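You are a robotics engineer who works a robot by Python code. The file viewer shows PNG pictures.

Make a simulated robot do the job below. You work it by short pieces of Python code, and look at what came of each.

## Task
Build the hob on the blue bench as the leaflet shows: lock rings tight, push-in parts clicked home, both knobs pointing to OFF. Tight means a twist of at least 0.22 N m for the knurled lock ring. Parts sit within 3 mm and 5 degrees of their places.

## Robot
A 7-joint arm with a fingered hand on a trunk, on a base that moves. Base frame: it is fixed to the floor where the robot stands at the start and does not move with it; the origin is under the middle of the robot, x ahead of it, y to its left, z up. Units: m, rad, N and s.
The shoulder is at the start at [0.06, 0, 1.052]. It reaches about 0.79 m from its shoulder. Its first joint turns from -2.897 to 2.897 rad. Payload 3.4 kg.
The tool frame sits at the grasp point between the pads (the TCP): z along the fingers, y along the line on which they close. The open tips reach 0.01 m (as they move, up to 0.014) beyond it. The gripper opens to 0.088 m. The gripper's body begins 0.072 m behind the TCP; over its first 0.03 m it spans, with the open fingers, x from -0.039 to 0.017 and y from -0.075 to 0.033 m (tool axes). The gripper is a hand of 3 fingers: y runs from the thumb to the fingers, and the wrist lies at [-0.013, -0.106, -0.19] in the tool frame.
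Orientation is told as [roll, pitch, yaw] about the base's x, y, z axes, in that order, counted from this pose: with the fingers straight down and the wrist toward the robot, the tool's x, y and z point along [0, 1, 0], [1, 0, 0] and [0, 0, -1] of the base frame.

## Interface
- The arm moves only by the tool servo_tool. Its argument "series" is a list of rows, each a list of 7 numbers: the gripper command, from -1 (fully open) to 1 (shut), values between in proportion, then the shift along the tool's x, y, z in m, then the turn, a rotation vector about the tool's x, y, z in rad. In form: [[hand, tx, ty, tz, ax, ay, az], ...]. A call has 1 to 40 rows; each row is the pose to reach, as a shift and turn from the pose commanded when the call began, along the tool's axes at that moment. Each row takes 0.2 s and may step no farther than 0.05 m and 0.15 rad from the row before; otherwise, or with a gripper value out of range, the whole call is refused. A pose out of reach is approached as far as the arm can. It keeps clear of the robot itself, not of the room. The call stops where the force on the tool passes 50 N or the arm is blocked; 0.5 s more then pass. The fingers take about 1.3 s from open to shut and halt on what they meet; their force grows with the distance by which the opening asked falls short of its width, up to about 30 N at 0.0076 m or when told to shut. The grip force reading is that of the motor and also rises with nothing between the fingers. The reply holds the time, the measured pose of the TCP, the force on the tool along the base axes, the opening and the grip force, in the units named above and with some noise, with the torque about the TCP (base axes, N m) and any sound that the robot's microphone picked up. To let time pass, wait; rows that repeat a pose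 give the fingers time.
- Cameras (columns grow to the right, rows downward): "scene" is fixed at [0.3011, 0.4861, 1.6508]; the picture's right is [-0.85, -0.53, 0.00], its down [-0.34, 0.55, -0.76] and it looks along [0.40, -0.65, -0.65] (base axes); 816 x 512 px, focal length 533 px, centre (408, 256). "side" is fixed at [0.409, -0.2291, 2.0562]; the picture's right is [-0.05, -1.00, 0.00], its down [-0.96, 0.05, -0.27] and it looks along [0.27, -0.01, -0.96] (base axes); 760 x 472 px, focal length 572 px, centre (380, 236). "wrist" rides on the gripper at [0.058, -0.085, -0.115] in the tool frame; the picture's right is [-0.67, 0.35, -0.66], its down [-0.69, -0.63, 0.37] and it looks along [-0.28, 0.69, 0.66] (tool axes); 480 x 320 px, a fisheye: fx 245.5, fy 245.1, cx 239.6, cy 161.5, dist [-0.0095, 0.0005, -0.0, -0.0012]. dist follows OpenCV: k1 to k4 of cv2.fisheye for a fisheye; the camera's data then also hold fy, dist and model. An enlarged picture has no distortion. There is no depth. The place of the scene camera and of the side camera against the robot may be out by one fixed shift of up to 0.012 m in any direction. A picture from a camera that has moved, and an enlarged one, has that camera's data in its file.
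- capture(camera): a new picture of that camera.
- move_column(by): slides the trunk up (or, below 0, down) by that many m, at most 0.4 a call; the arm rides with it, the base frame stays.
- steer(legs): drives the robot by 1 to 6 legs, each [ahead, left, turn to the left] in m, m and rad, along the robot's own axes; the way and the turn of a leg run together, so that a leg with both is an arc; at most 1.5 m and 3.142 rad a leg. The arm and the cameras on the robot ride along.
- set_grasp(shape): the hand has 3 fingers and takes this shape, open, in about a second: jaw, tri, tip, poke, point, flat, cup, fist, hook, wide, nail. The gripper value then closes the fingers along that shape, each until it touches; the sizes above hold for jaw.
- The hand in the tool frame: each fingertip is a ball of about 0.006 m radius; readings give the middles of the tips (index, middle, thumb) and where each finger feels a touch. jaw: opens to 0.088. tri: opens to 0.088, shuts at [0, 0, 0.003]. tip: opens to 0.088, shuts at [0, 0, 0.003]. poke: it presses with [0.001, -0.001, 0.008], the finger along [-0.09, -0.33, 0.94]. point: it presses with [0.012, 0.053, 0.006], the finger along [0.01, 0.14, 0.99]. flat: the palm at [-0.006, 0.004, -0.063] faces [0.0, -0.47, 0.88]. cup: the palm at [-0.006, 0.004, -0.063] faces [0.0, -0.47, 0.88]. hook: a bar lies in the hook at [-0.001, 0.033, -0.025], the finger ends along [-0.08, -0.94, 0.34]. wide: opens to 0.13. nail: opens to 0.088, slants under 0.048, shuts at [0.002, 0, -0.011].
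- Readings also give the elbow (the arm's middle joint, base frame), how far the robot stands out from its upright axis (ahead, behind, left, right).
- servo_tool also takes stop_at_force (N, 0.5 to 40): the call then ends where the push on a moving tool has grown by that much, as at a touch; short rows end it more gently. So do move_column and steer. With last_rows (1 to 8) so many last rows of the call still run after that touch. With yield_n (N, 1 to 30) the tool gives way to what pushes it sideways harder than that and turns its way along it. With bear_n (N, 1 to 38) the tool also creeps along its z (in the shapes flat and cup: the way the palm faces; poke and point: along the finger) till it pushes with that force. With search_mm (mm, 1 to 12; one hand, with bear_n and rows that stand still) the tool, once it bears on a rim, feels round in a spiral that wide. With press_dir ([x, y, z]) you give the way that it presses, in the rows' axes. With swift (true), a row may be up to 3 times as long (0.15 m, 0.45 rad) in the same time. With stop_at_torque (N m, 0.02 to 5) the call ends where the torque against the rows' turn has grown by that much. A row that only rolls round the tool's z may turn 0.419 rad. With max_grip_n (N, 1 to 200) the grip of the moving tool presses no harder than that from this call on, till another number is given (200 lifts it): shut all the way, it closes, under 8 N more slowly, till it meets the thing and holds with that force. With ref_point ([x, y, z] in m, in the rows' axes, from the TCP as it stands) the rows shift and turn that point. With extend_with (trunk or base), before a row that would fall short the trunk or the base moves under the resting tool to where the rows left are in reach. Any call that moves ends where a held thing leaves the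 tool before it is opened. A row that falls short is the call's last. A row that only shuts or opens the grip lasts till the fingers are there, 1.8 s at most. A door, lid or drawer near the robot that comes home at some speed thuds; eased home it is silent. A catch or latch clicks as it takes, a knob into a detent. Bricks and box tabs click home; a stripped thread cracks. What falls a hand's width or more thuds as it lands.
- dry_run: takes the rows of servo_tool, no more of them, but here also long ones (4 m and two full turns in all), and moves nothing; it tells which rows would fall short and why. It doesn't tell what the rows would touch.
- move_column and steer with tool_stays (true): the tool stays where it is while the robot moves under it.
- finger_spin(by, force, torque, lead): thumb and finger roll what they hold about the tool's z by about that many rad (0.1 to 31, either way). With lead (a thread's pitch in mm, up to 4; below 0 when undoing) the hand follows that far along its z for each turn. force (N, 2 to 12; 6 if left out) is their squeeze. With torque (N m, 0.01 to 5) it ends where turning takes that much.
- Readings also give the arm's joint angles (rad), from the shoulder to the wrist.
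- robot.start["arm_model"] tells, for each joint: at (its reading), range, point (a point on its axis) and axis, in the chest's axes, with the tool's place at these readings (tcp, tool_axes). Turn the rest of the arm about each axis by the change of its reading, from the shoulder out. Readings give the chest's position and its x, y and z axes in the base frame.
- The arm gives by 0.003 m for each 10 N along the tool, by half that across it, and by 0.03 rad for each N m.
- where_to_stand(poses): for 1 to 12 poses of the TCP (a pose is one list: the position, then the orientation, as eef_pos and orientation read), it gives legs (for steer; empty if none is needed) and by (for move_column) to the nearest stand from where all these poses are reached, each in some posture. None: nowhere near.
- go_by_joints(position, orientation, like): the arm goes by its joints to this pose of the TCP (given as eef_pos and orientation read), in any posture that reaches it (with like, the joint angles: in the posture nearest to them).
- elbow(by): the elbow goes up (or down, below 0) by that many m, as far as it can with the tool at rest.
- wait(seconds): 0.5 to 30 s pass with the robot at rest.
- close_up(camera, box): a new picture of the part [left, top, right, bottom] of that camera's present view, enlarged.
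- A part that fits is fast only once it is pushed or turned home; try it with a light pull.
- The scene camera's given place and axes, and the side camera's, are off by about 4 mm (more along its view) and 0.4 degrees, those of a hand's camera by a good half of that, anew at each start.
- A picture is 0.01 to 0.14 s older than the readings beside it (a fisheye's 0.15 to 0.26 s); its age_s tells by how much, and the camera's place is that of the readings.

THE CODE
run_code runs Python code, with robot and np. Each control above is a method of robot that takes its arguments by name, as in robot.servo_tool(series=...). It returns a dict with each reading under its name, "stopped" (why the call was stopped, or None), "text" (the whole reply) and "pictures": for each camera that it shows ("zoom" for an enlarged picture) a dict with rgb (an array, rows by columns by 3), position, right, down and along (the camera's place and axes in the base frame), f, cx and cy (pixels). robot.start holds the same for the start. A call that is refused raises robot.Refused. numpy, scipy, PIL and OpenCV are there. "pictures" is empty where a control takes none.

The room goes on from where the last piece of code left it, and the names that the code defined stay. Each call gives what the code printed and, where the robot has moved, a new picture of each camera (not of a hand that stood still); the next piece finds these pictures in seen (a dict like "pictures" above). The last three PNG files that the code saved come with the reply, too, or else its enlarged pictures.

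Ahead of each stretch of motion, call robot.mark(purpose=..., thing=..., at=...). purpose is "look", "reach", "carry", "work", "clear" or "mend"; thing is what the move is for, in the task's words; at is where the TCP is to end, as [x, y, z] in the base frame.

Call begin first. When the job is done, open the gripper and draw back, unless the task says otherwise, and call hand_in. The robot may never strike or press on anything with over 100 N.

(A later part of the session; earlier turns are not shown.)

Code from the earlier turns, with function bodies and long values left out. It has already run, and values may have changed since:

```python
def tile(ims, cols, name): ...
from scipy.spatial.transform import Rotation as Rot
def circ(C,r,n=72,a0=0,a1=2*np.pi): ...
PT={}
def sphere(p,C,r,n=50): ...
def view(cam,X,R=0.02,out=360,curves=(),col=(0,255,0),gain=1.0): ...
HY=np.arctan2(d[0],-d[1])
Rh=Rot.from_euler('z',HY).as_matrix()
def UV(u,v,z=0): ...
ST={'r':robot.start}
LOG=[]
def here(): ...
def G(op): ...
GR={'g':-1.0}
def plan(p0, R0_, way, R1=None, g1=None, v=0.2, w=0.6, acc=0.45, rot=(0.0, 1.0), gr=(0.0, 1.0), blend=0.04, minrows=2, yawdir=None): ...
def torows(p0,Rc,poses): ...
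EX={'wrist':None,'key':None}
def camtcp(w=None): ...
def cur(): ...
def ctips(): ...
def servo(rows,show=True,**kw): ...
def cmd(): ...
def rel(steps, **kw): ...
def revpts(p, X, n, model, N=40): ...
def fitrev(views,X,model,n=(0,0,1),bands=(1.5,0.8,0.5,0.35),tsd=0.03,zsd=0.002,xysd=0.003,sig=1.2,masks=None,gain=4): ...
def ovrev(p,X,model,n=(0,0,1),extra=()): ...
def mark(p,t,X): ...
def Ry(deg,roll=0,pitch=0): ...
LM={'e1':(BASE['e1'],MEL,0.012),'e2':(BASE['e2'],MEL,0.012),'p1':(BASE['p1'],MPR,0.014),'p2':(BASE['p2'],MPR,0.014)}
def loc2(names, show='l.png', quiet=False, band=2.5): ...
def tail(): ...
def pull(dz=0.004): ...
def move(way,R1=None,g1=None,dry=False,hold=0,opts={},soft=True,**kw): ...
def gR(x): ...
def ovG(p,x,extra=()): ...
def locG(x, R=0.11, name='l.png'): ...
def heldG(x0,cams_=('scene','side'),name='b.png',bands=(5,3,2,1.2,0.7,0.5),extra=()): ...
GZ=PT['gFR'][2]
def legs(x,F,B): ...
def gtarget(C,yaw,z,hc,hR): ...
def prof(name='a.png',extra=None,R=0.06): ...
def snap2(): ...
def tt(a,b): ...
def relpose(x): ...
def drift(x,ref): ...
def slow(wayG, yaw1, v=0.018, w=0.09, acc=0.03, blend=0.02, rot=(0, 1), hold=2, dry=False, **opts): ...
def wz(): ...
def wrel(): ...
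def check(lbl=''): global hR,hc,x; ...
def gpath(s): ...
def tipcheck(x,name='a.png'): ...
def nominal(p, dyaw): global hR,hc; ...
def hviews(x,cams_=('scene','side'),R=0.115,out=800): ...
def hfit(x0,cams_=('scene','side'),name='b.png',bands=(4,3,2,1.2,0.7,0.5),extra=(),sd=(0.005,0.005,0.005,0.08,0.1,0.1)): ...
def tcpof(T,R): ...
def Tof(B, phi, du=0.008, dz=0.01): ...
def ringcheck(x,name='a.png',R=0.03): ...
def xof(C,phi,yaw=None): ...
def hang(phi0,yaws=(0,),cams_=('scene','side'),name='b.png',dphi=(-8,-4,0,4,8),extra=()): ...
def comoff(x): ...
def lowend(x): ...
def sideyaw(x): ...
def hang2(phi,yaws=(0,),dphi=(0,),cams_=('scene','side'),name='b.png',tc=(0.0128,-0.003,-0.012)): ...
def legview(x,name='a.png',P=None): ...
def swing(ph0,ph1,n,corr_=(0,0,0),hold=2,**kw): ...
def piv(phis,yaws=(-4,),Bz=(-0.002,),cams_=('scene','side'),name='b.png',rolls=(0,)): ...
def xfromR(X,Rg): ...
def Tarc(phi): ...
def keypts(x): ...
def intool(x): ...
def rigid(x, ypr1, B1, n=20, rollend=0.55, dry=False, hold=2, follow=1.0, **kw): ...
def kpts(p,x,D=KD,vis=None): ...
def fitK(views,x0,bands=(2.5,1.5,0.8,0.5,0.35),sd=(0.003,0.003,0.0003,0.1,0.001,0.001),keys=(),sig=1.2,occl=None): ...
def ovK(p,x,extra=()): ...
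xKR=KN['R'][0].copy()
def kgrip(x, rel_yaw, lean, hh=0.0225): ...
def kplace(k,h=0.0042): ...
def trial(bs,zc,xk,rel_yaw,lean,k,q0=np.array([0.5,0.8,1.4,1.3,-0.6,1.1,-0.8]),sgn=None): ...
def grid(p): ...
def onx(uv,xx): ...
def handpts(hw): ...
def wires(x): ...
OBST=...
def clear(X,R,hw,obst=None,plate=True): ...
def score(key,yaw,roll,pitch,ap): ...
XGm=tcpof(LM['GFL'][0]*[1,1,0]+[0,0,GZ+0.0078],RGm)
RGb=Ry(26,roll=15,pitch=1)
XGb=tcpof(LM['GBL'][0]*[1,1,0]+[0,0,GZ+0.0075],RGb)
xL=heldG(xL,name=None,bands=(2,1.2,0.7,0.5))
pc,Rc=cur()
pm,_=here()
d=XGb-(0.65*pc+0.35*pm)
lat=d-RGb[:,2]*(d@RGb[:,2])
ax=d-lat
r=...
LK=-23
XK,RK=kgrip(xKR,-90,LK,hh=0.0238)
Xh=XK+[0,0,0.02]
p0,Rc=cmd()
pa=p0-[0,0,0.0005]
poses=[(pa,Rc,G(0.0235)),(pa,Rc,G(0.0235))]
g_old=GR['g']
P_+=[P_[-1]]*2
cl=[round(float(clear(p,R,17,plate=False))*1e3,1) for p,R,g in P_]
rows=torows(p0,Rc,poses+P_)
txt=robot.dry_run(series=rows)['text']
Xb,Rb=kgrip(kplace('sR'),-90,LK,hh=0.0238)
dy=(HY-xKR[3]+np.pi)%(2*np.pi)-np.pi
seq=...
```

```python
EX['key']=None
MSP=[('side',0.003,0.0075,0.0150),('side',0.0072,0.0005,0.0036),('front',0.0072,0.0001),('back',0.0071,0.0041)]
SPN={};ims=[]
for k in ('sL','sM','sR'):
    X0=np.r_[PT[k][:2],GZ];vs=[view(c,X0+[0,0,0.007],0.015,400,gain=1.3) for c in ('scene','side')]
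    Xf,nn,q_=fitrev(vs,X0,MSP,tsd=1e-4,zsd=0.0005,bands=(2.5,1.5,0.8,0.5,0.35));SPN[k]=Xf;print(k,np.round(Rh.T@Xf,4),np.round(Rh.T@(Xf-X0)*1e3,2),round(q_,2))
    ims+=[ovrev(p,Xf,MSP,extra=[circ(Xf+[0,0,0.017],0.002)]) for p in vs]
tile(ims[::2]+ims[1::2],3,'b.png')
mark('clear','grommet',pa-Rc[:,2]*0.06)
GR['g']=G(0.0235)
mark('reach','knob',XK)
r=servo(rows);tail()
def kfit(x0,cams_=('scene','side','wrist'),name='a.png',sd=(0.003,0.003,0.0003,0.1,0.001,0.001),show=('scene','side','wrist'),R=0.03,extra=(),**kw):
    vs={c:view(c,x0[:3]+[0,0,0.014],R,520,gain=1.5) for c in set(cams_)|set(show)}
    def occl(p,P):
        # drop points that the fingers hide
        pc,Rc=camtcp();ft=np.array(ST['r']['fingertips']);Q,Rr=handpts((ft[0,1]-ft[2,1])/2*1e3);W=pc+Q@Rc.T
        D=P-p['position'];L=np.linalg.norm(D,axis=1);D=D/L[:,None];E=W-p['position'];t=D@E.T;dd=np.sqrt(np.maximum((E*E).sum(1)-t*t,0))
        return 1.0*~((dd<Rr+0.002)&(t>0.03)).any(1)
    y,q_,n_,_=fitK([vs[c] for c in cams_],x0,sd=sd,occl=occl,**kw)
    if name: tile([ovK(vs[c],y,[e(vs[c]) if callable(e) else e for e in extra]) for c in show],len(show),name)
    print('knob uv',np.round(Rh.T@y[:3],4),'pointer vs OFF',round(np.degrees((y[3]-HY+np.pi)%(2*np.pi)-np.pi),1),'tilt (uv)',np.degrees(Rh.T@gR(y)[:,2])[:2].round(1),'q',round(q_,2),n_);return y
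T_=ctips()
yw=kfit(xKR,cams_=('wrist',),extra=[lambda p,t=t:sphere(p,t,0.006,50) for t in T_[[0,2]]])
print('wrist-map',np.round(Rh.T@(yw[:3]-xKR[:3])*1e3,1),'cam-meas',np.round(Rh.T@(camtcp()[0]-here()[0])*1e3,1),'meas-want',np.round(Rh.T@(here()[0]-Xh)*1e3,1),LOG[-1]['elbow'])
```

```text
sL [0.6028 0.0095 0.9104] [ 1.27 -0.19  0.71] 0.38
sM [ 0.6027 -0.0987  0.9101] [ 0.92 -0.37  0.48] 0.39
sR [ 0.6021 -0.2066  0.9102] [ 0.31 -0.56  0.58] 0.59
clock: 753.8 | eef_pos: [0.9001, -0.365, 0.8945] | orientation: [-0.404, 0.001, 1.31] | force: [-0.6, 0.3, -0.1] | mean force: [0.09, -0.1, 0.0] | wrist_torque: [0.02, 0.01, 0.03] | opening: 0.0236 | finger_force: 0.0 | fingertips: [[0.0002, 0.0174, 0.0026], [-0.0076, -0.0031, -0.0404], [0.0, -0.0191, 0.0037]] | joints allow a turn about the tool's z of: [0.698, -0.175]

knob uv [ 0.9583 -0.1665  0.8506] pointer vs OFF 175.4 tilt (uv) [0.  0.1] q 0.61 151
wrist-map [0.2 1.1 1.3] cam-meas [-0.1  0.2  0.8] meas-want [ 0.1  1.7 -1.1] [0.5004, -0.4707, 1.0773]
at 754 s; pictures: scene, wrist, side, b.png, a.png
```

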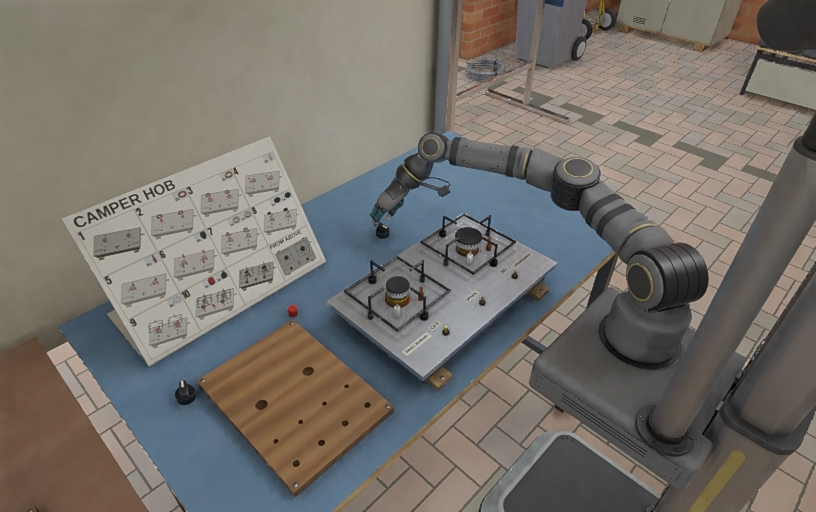

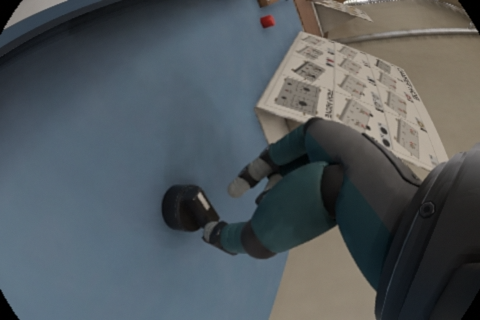

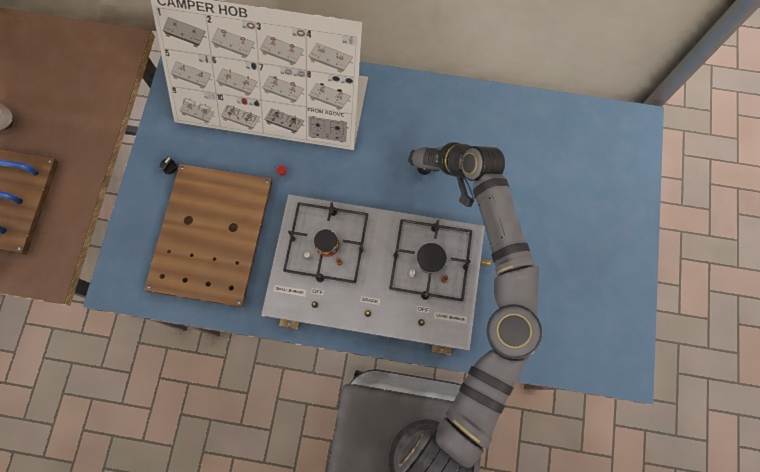

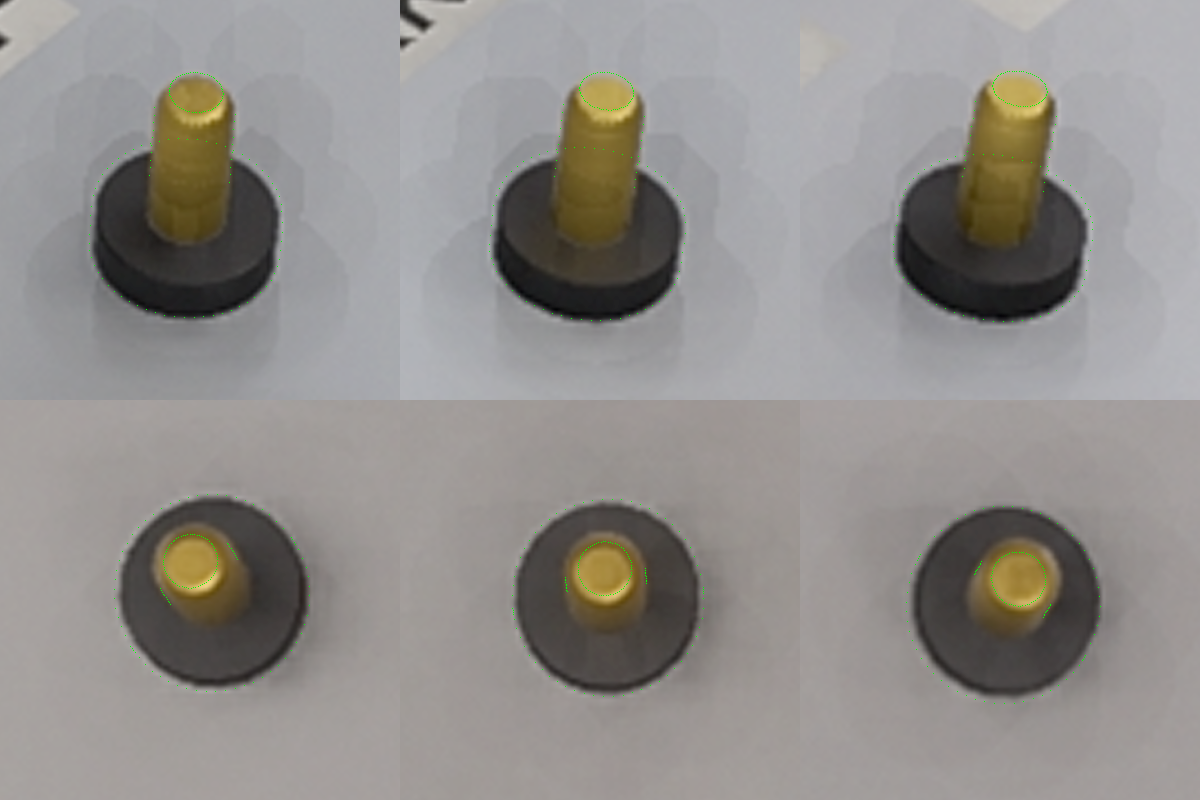

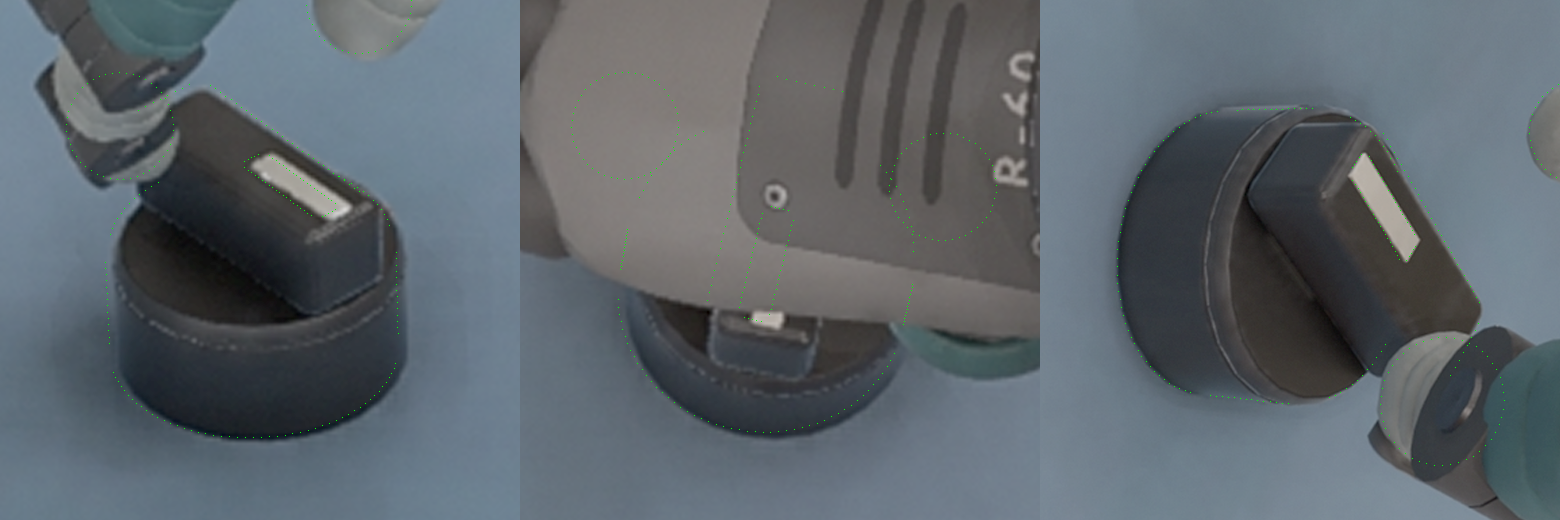

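```python
y_=yw.copy();y_[3]=xKR[3];y_[2]-=0.0004;y_[:2]-=(Rh@[0,0.0003,0])[:2]
Xt,_=kgrip(y_,-90,LK,hh=0.0238);d=Xt-camtcp()[0];print(np.round(Rh.T@d*1e3,1))
r=rel([(d*[a,a,b],g) for a,b,g in ((0.5,0.2,None),(0.9,0.5,None),(1,0.8,G(0.019)),(1,0.97,G(0.019)),(1,1,G(0.0155)),(1,1,G(0.012)),(1,1,G(0.004)),(1,1,G(0.004)))],max_grip_n=16)
print(LOG[-1].get('touch'));T_=ctips()
yw=kfit(xKR,cams_=('wrist',),sd=(0.003,0.003,0.001,0.1,0.02,0.02),extra=[lambda p,t=t:sphere(p,t,0.006,50) for t in T_[[0,2]]])
print('tips on knob',np.round((T_[[0,2]]-yw[:3])@gR(yw)*1e3,1))
kc,kR_=camtcp()[1].T@(yw[:3]-camtcp()[0]),camtcp()[1].T@gR(yw);print(kc,kR_)
```

```text
[  0.3  -1.1 -18.8]
clock: 756.5 | eef_pos: [0.8992, -0.3677, 0.877] | orientation: [-0.404, 0.001, 1.31] | force: [0.8, 0.5, 1.7] | mean force: [0.38, 0.63, 2.45] | wrist_torque: [-0.02, 0.0, 0.02] | opening: 0.0102 | finger_force: 15.6 | fingertips: [[0.0011, 0.0076, 0.0027], [-0.0079, -0.0028, -0.048], [0.0009, -0.0102, 0.0016]] | touch: [[0.0006, 0.0055, 0.0024], -, [0.001, -0.007, 0.0013]] | joints allow a turn about the tool's z of: [0.698, -0.175]
[[0.0006, 0.0055, 0.0024], None, [0.001, -0.007, 0.0013]]
knob uv [ 0.9581 -0.1719  0.8499] pointer vs OFF 177.7 tilt (uv) [-2.3  3.6] q 0.94 82
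tips on knob [[ 0.3 -9.1 24.3]
 [ 0.6  8.7 24.3]]
[ 0.0091 -0.003   0.025 ] [[ 0.9364 -0.0289 -0.3497]
 [-0.0076 -0.998   0.0623]
 [-0.3509 -0.0557 -0.9348]]
at 756 s; pictures: scene, wrist, side, a.png
```

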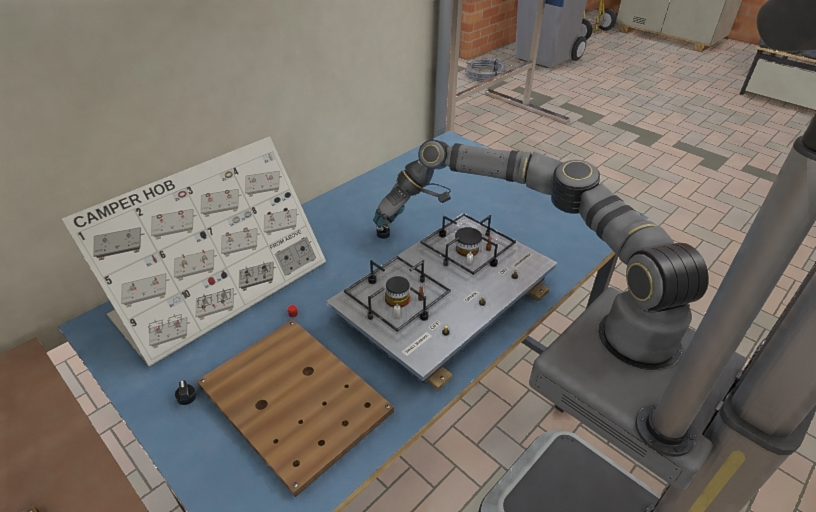

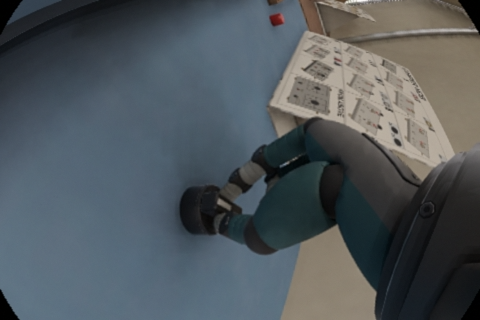

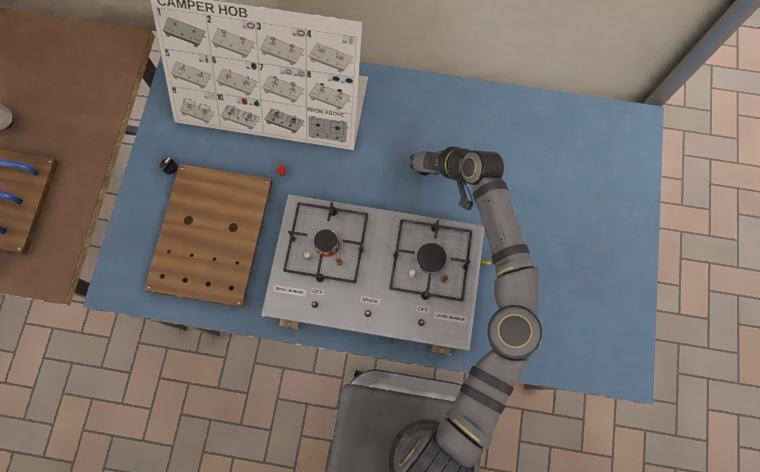

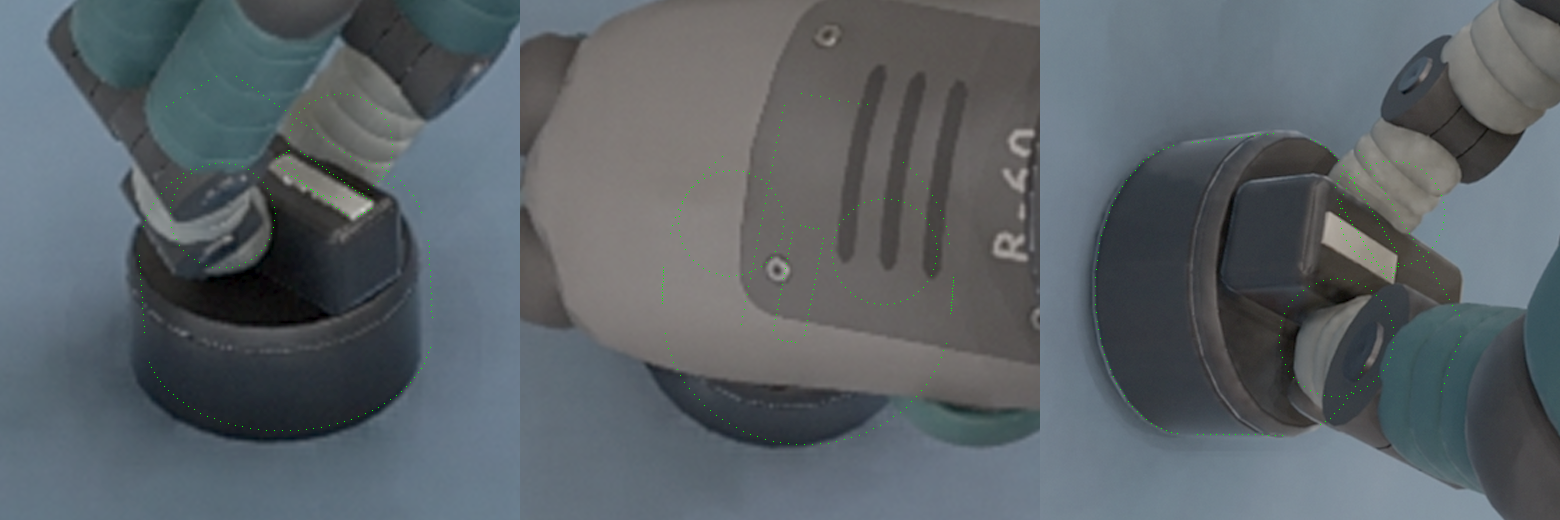

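```python
y0=xKR.copy();y0[:2]+=(Rh@[0,-0.0025,0])[:2]
ys=kfit(y0,cams_=('scene','side'),name=None)
yw=kfit(ys,cams_=('wrist',),name=None,sd=(0.003,0.003,0.003,0.1,0.002,0.002))
pc,Rc=camtcp();kc,kR_=Rc.T@(yw[:3]-pc),Rc.T@gR(np.r_[yw[:3],(ys[3]+yw[3])/2,0,0]);print(kc.round(4),'via scene',(Rc.T@(ys[:3]-pc)).round(4))
SP={k:np.r_[(0.7*SPN[k][:2]+0.3*PT[k][:2]),GZ] for k in SPN}
R1=Rh@kR_.T;Xo=SP['sR']+[0,0,0.026]-R1@kc
mark('carry','knob',SP['sR']+[0,0,0.0042]-R1@kc)
p0,Rc=cmd();way=[p0+Rh@[-0.012,0,0.07],np.r_[UV(0.87,-0.175)[:2],1.014],np.r_[Xo[:2],1.014],Xo]
kw_=dict(v=0.12,acc=0.25,w=0.72,rot=(0.13,0.87),yawdir=-1,blend=[0.03,0.04,(0.035,0.03)])
P_=plan(p0,Rc,way,R1,None,**kw_)
def kclear(X,obst=None):
    obst=OBST if obst is None else obst
    W=np.r_[circ(X,0.017,16),circ(X+[0,0,0.016],0.017,16),[X]];A=np.array([o[0] for o in obst]);B=np.array([o[1] for o in obst]);ro=np.array([o[2] for o in obst]);D=B-A
    t=np.clip(((W[:,None]-A)*D).sum(2)/(D*D).sum(1),0,1);return (np.linalg.norm(W[:,None]-A-t[:,:,None]*D,axis=2)-ro).min()
print(len(P_),[int(kclear(p+R@kc)*1e3) for p,R,g in P_],[int(clear(p,R,10,plate=False)*1e3) for p,R,g in P_])
print(robot.dry_run(series=torows(p0,Rc,P_[1::2]))['text'].split('\nfingertips')[0])
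```

```text
knob uv [ 0.9572 -0.1688  0.8493] pointer vs OFF 178.9 tilt (uv) [-0.   0.1] q 0.8 120
knob uv [ 0.9586 -0.1705  0.8487] pointer vs OFF -179.9 tilt (uv) [-0.   0.1] q 0.55 69
[ 0.0092 -0.0016  0.0263] via scene [0.0103 0.     0.0251]
38 [151, 146, 140, 134, 129, 124, 117, 108, 99, 91, 83, 74, 63, 53, 43, 34, 27, 22, 21, 21, 21, 21, 22, 21, 22, 21, 21, 21, 21, 21, 21, 24, 29, 33, 31, 18, 10, 7] [34, 37, 40, 43, 49, 54, 55, 58, 64, 72, 81, 78, 73, 66, 58, 52, 47, 45, 45, 43, 42, 41, 42, 42, 41, 43, 40, 39, 40, 40, 42, 47, 52, 53, 50, 38, 30, 27]
every row is in reach
at 756 s; pictures: scene, wrist, side, 3706_zoom.png, 3707_zoom.png, 3708_zoom.png
```

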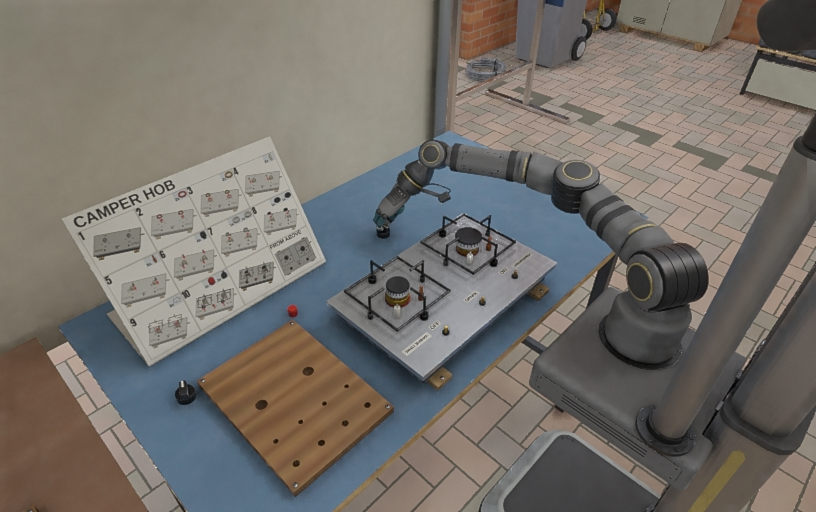

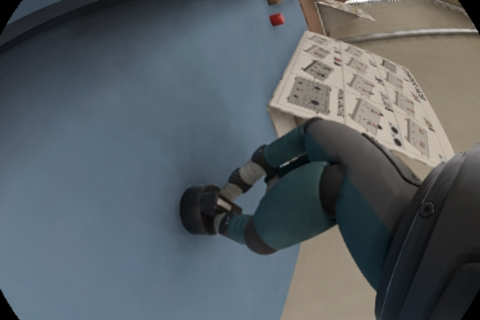

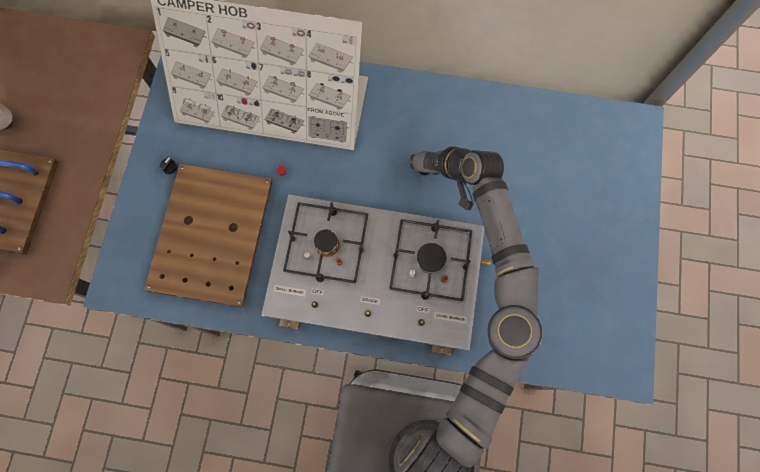

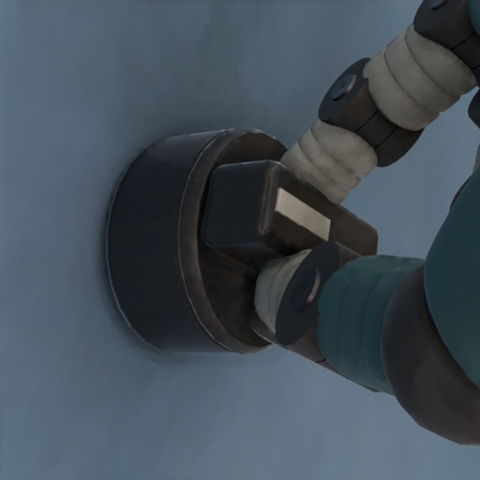

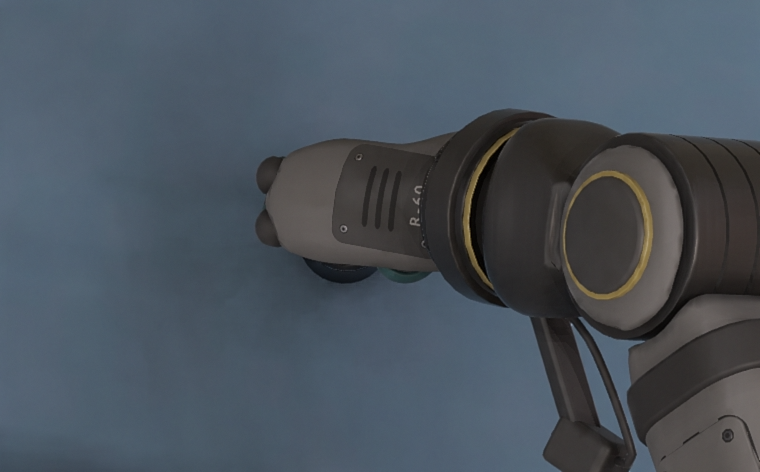

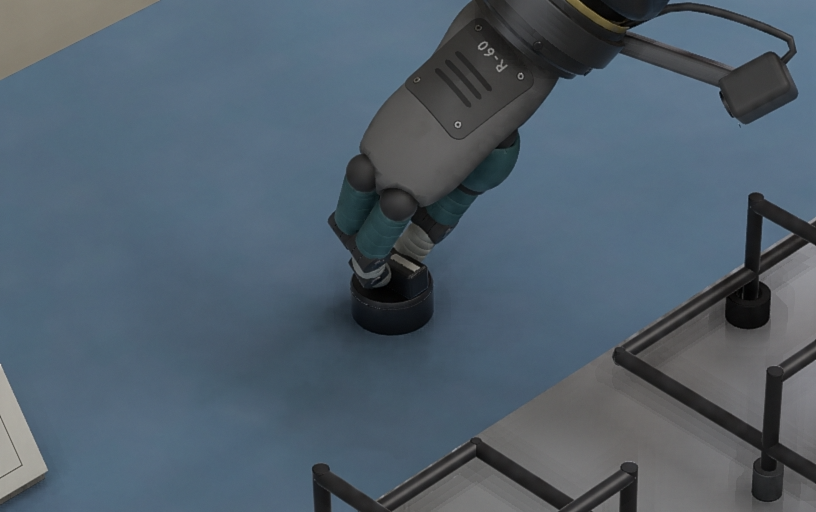

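```python
kc=np.array([0.0096,-0.001,0.0258]);Xo=SP['sR']+[0,0,0.026]-R1@kc
way=[p0+Rh@[-0.012,0,0.07],np.r_[UV(0.87,-0.175)[:2],1.014],np.r_[Xo[:2],1.014],Xo]
kw_['rot']=(0.1,0.9);n_=len(plan(p0,Rc,way,R1,None,**kw_));print(n_)
r=move(way,R1,None,hold=max(0,min(2,38-n_)),**kw_)
print(LOG[-1].get('touch'))
def khand():
    pc,Rc=cur();return xfromR(pc+Rc@kc,Rc@kR_)
EX['key']=None
sp=lambda k:[circ(SP[k]+[0,0,0.0042],0.0071),circ(SP[k]+[0,0,0.017],0.0022),circ(SP[k],0.0072)]
y=kfit(khand(),cams_=('scene','side','wrist'),sd=(0.003,0.003,0.003,0.05,0.03,0.03),extra=sp('sR'),R=0.04)
print('off',np.round(Rh.T@(y[:3]-SP['sR'])*1e3,1))
```

```text
35
clock: 764.4 | eef_pos: [0.5449, -0.3308, 0.9642] | orientation: [-0.403, -0.001, -1.818] | force: [0.4, 0.1, -0.4] | mean force: [-0.12, 0.31, 0.13] | wrist_torque: [0.01, 0.02, 0.0] | opening: 0.0095 | finger_force: 16.0 | fingertips: [[0.0012, 0.0091, 0.003], [-0.0072, -0.0018, -0.0492], [0.0003, -0.0103, 0.002]] | touch: [[0.0015, 0.0057, 0.0028], -, [0.0002, -0.0061, 0.0018]] | joints allow a turn about the tool's z of: [1.047, -5.061]
[[0.0015, 0.0057, 0.0028], None, [0.0002, -0.0061, 0.0018]]
knob uv [ 0.6011 -0.2052  0.9375] pointer vs OFF -3.3 tilt (uv) [-1.2 -0.6] q 0.74 164
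off [-0.9  1.3 27.9]
at 764 s; pictures: scene, wrist, side, a.png
```

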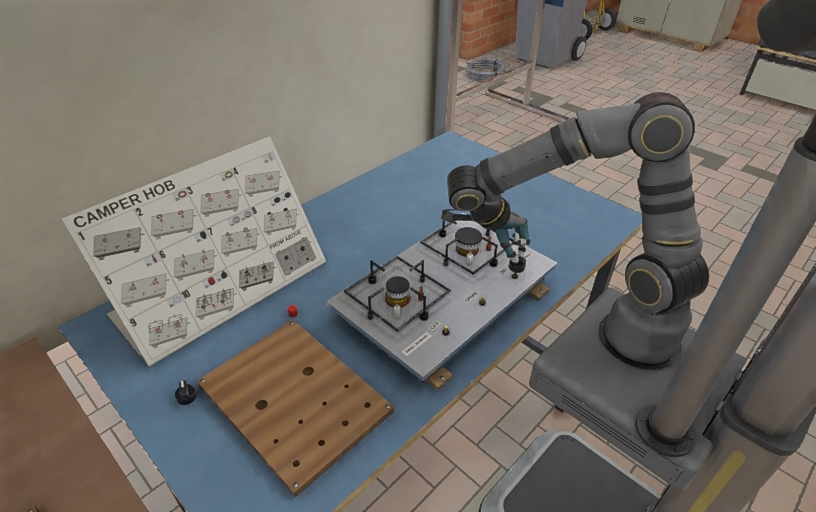

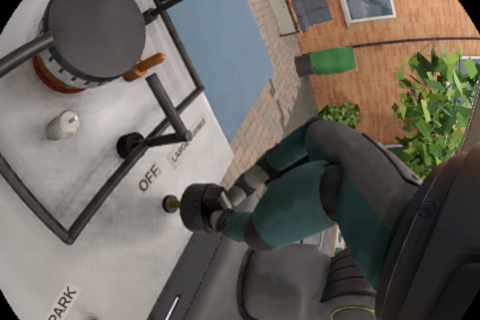

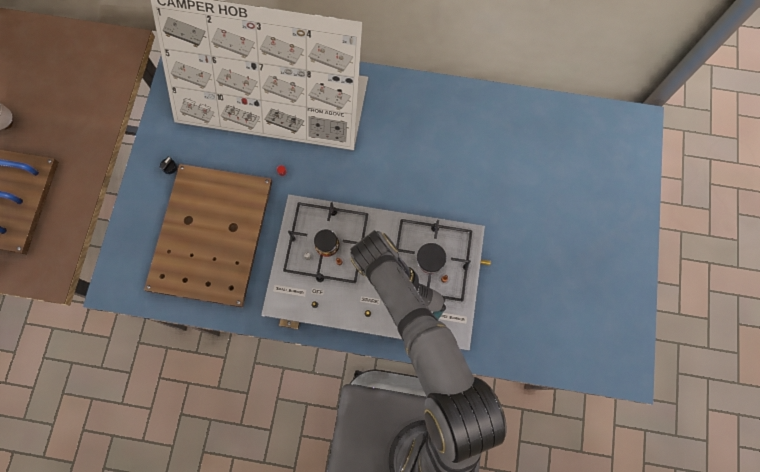

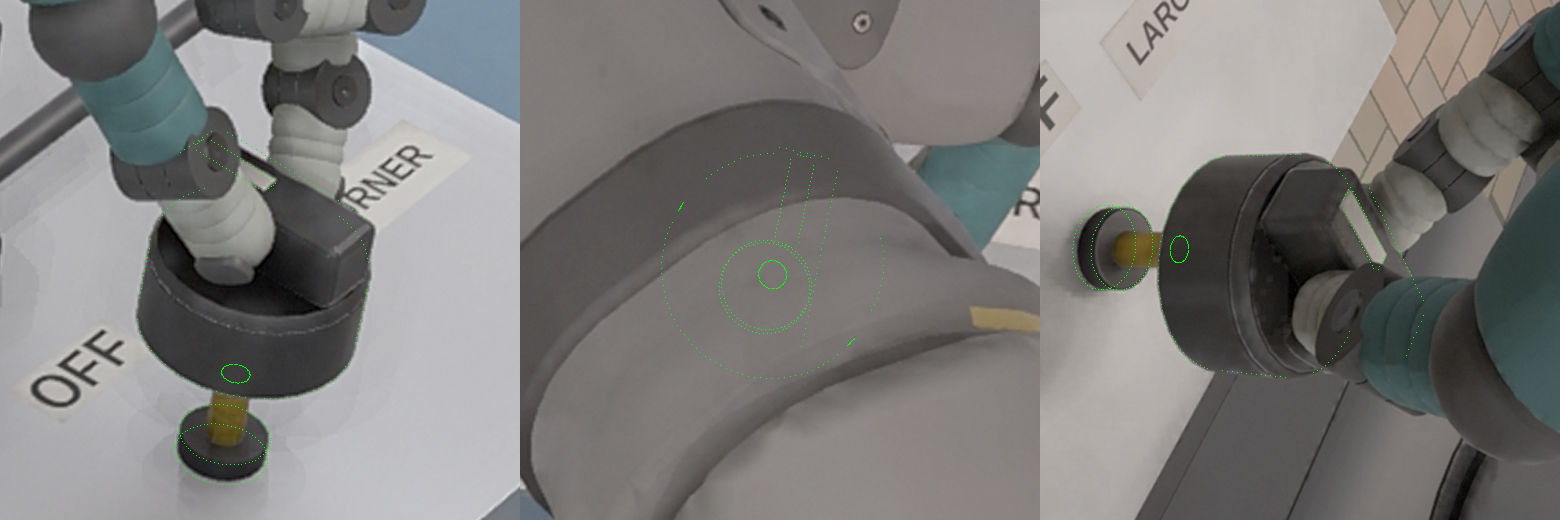

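```python
MCOL=[('side',0.0070,0.0005,0.0034),('front',0.0070,0.0001),('back',0.0069,0.0040),('side',0.003,0.0062,0.0085)]
def collar(k,cams_,R=0.014,**kw):
    vs=[view(c,SP[k]+[0,0,0.004],R,450,gain=1.3) for c in cams_]
    Xf,nn,q_=fitrev(vs,SP[k]+[0,0,0.0004],MCOL,tsd=1e-4,bands=(1.5,0.8,0.5,0.35),**kw);return Xf,q_,[ovrev(p,Xf,MCOL) for p in vs]
Xs,q_,im1=collar('sR',('scene',),zsd=1e-5);print('scene collar',np.round(Rh.T@(Xs-SP['sR'])*1e3,2),q_)
LM['SR']=(Xs.copy(),MCOL,0.003)
loc2(['ER','GFR','SR'],show=None)
Xw,q_,im2=collar('sR',('wrist',),zsd=1e-5);print('wrist collar',np.round(Rh.T@(Xw-SP['sR'])*1e3,2),q_)
for cs in (('scene','wrist'),('wrist',),('scene',)):
    y=kfit(y,cams_=cs,sd=(0.003,0.003,0.003,0.08,0.04,0.04) if len(cs)>1 else (0.0003,0.0003,0.0003,0.08,0.04,0.04),extra=sp('sR'),R=0.027,show=('scene','wrist'),name='a.png' if len(cs)>1 else None)
    print(cs,'off',np.round(Rh.T@(y[:3]-Xs)*1e3,2))
    if len(cs)>1: yb=y.copy()
    y=yb.copy()
tile(im1+im2,2,'b.png')
print('hand yaw vs OFF',np.degrees(np.arctan2(*(Rh.T@camtcp()[1][:,1])[[0,1]]*[1,-1])))
```

```text
scene collar [ 0.19 -0.06  0.4 ] 0.5857142857142857
  rejected ER 0.57
localized with ['GFR', 'SR'] corr [ 0.11 -0.54 -0.47 -0.75 -0.48  1.38] res mm [0.12 0.11]
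wrist collar [ 0.16 -0.17  0.4 ] 0.9444444444444444
knob uv [ 0.6014 -0.2055  0.9371] pointer vs OFF -3.9 tilt (uv) [-1.2 -0.7] q 0.69 158
('scene', 'wrist') off [-0.84  0.95 27.05]
knob uv [ 0.602  -0.205   0.9377] pointer vs OFF -4.3 tilt (uv) [-2.  -0.7] q 0.62 77
('wrist',) off [-0.28  1.47 27.64]
knob uv [ 0.6012 -0.2054  0.9371] pointer vs OFF -5.0 tilt (uv) [-0.6 -1.4] q 0.8 83
('scene',) off [-1.02  1.12 27.05]
hand yaw vs OFF -1.8252040218686973
at 764 s; pictures: a.png, b.png
```

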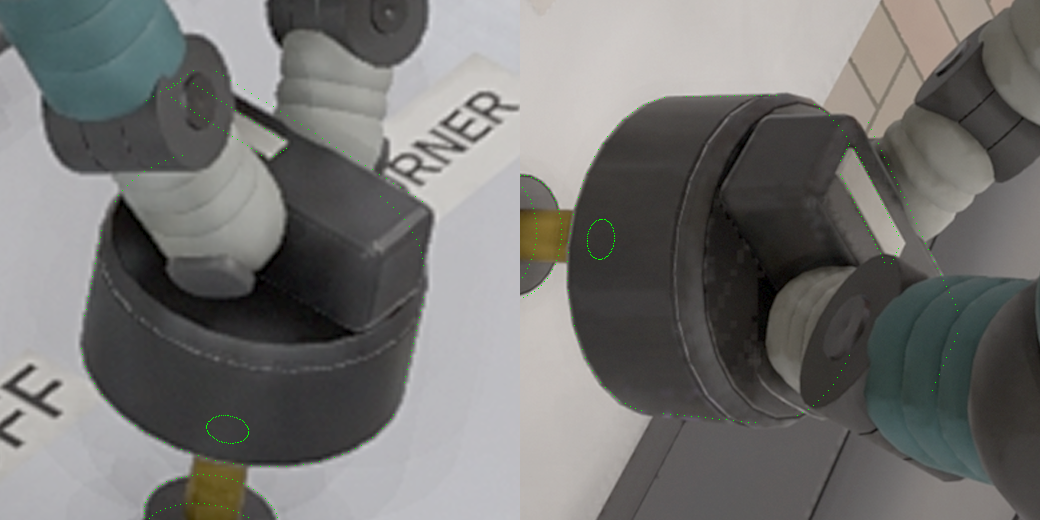

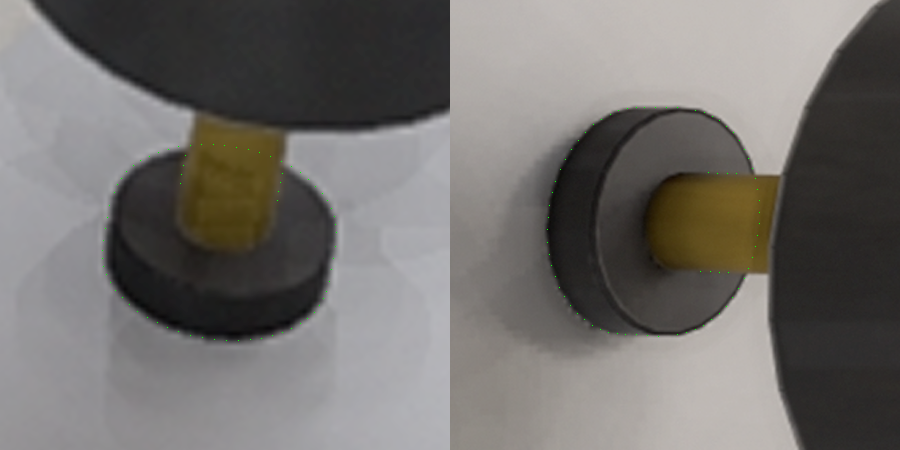

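```python
def kinsert(y,H,h1,h2,F=5,step=0.0025,kt=0.8,ky=0.95,nal=3,**kw):
    # held knob y -> over the spindle whose foot is H, upright and pointing to OFF, then down to height h2
    pc,Rc=cur();X=y[:3];dy=(HY-y[3]+np.pi)%(2*np.pi)-np.pi;rv=np.cross(gR(y)[:,2],[0,0,1])*kt+[0,0,dy*ky];st=[]
    A=np.array(H)+[0,0,h1]
    for a in {1:[1],2:[0.6,1],3:[0.4,0.85,1]}[nal]:
        Ra=Rot.from_rotvec(rv*a).as_matrix();st.append((X+(A-X)*[min(1,a*1.15),min(1,a*1.15),a]-(pc+Ra@(X-pc)),None,rv*a))
    d1=st[-1][0];m=max(int(np.ceil((h1-h2)/step)),1)
    st+=[(d1+[0,0,(h2-h1)*i/m],None,rv) for i in range(1,m+1)]
    return rel(st,stop_at_force=F,**kw)
HS=np.r_[Xs[:2],GZ+0.0002]
r=kinsert(yb,HS,0.0205,0.0115,F=4,step=0.0018);tail()
EX['key']=None
y0=np.r_[HS[:2],GZ+0.013,HY,0,0]
def kcheck(y0,H,names,name='a.png',cams_=('scene','wrist')):
    EX['key']=None;loc2(names,show=None,quiet=True)
    y=kfit(y0,cams_=cams_,sd=(0.002,0.002,0.003,0.08,0.04,0.04),R=0.027,show=cams_,name=name,bands=(3.5,2.5,1.5,0.8,0.5,0.35))
    print('off',np.round(Rh.T@(y[:3]-H)*1e3,2));return y
y=kcheck(y0,HS,['ER','GFR'])
```

```text
clock: 766.4 | eef_pos: [0.5483, -0.331, 0.9547] | orientation: [-0.415, -0.013, -1.759] | force: [0.0, -0.3, 0.0] | wrist_torque: [-0.03, -0.02, 0.01] | opening: 0.0083 | finger_force: 16.0 | fingertips: [[0.0019, 0.009, 0.0031], [-0.0072, -0.0018, -0.0492], [0.0015, -0.0102, 0.0023]] | touch: [[0.0002, 0.0062, 0.0032], -, [0.0013, -0.0062, 0.0022]] | joints allow a turn about the tool's z of: [1.396, -5.061] | stopped in row 8: the force on the tool changed by as much as was asked; the commanded pose now lies on the row's line, as far along as the tool got
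stopped in row 8: the force on the tool changed by as much as was asked; the commanded pose now lies on the row's line, as far along as the tool got
localized with ['ER', 'GFR'] corr [ 2.3   0.07  1.98 -0.56  0.83  0.33] res mm [0.06 0.04]
knob uv [ 0.6024 -0.2044  0.9268] pointer vs OFF 9.5 tilt (uv) [ 4.7 -6.1] q 0.69 174
off [ 0.13  2.09 16.99]
at 766 s; pictures: scene, wrist, side, a.png
```

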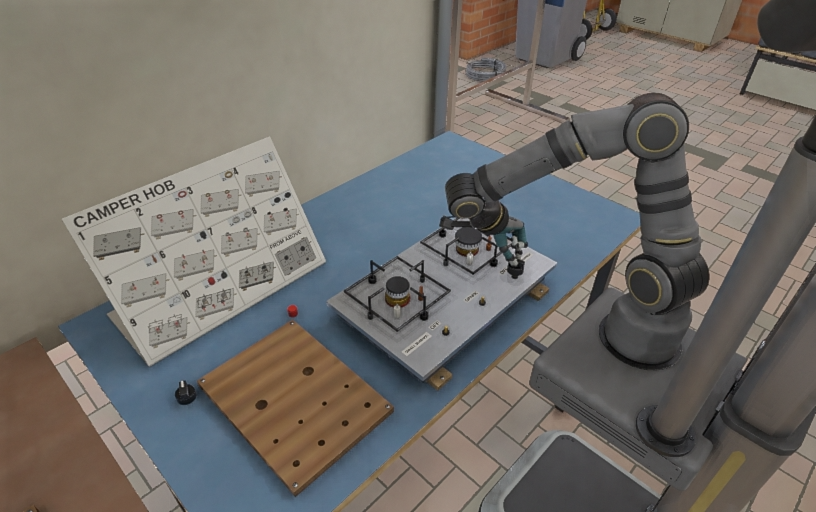

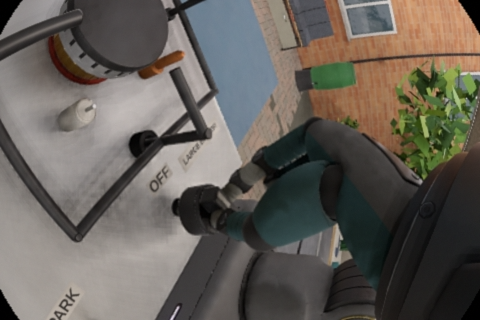

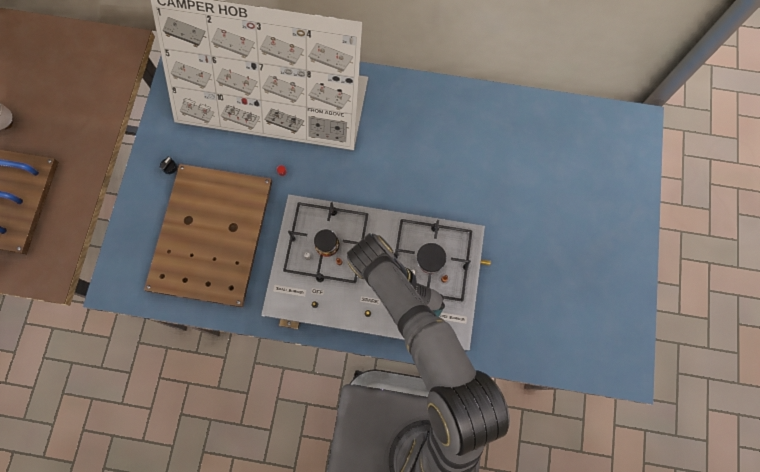

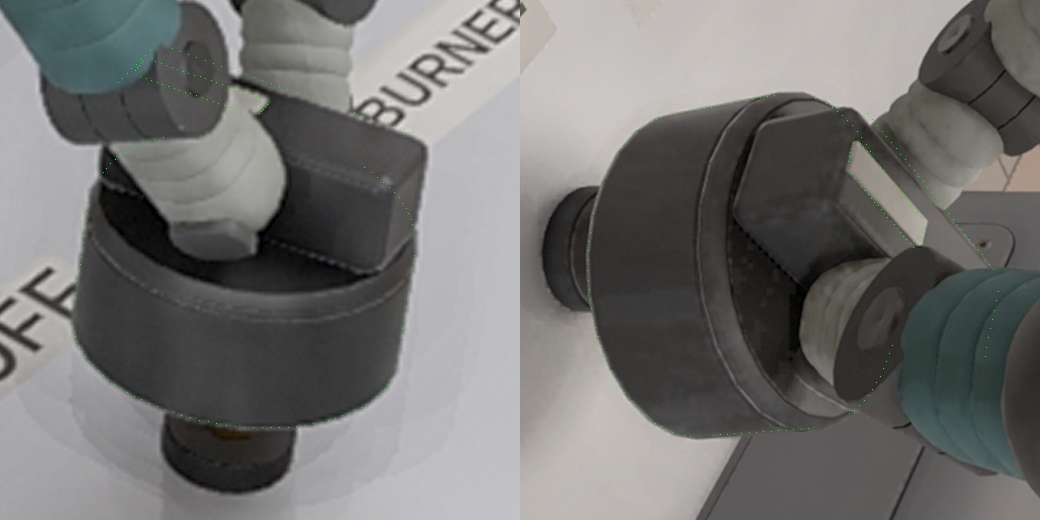

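```python
MCOL2=[('front',0.0070,0.0001),('side',0.0070,0.0005,0.0034)]
LM['SR']=(Xs.copy(),MCOL2,0.002)
EX['key']=None;loc2(['GFR','SR'],show='l.png')
best=None
vs=[view(c,y[:3]+[0,0,0.014],0.027,520,gain=1.5) for c in ('scene','wrist')]
for dyaw in (0,4,8):
    y1=y.copy();y1[3]+=np.radians(dyaw)
    y1=kfit(y1,cams_=('scene','wrist'),sd=(0.002,0.002,0.003,0.15,0.08,0.08),R=0.027,show=('scene','wrist'),name='a.png' if dyaw==4 else None,extra=sp('sR'))
    print('off',np.round(Rh.T@(y1[:3]-HS)*1e3,2))
    if dyaw==4: y2=y1
T_=ctips();print('tips on knob',np.round((T_[[0,2]]-y2[:3])@gR(y2)*1e3,1));print('cmd-cam',np.round(Rh.T@(cmd()[0]-camtcp()[0])*1e3,1),'meas-cam',np.round(Rh.T@(here()[0]-camtcp()[0])*1e3,1))
print(np.round(np.array(LOG[-1]['rows'])[:,1:]*1e3,1))
```

```text
localized with ['GFR', 'SR'] corr [-0.05  1.43  0.6  -4.78 -2.09 19.23] res mm [1.27 0.67]
knob uv [ 0.6019 -0.2035  0.9276] pointer vs OFF 5.8 tilt (uv) [ 4.8 -6.4] q 0.8 103
off [-0.35  2.96 17.75]
knob uv [ 0.6019 -0.2035  0.9276] pointer vs OFF 5.7 tilt (uv) [ 4.8 -6.4] q 0.78 105
off [-0.36  2.96 17.76]
knob uv [ 0.6019 -0.2035  0.9276] pointer vs OFF 23.5 tilt (uv) [ 4.9 -6.3] q 0.78 102
off [-0.37  2.96 17.78]
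tips on knob [[ 0.8 -7.3 22.3]
 [ 2.4 11.7 20.6]]
cmd-cam [ 1.6 -2.6  2.6] meas-cam [ 1.6 -2.6  2.6]
[[  1.6   0.3   2.3 -13.9  -6.8 -22.2]
 [  3.4   0.6   4.8 -29.6 -14.4 -47.2]
 [  3.9   0.5   5.7 -34.8 -16.9 -55.6]
 [  4.5   0.5   7.1 -34.8 -16.9 -55.6]
 [  5.1   0.5   8.5 -34.8 -16.9 -55.6]
 [  5.7   0.5   9.8 -34.8 -16.9 -55.6]
 [  6.3   0.5  11.2 -34.8 -16.9 -55.6]
 [  6.8   0.5  12.6 -34.8 -16.9 -55.6]
 [  7.4   0.5  14.  -34.8 -16.9 -55.6]]
at 766 s; pictures: l.png, a.png
```

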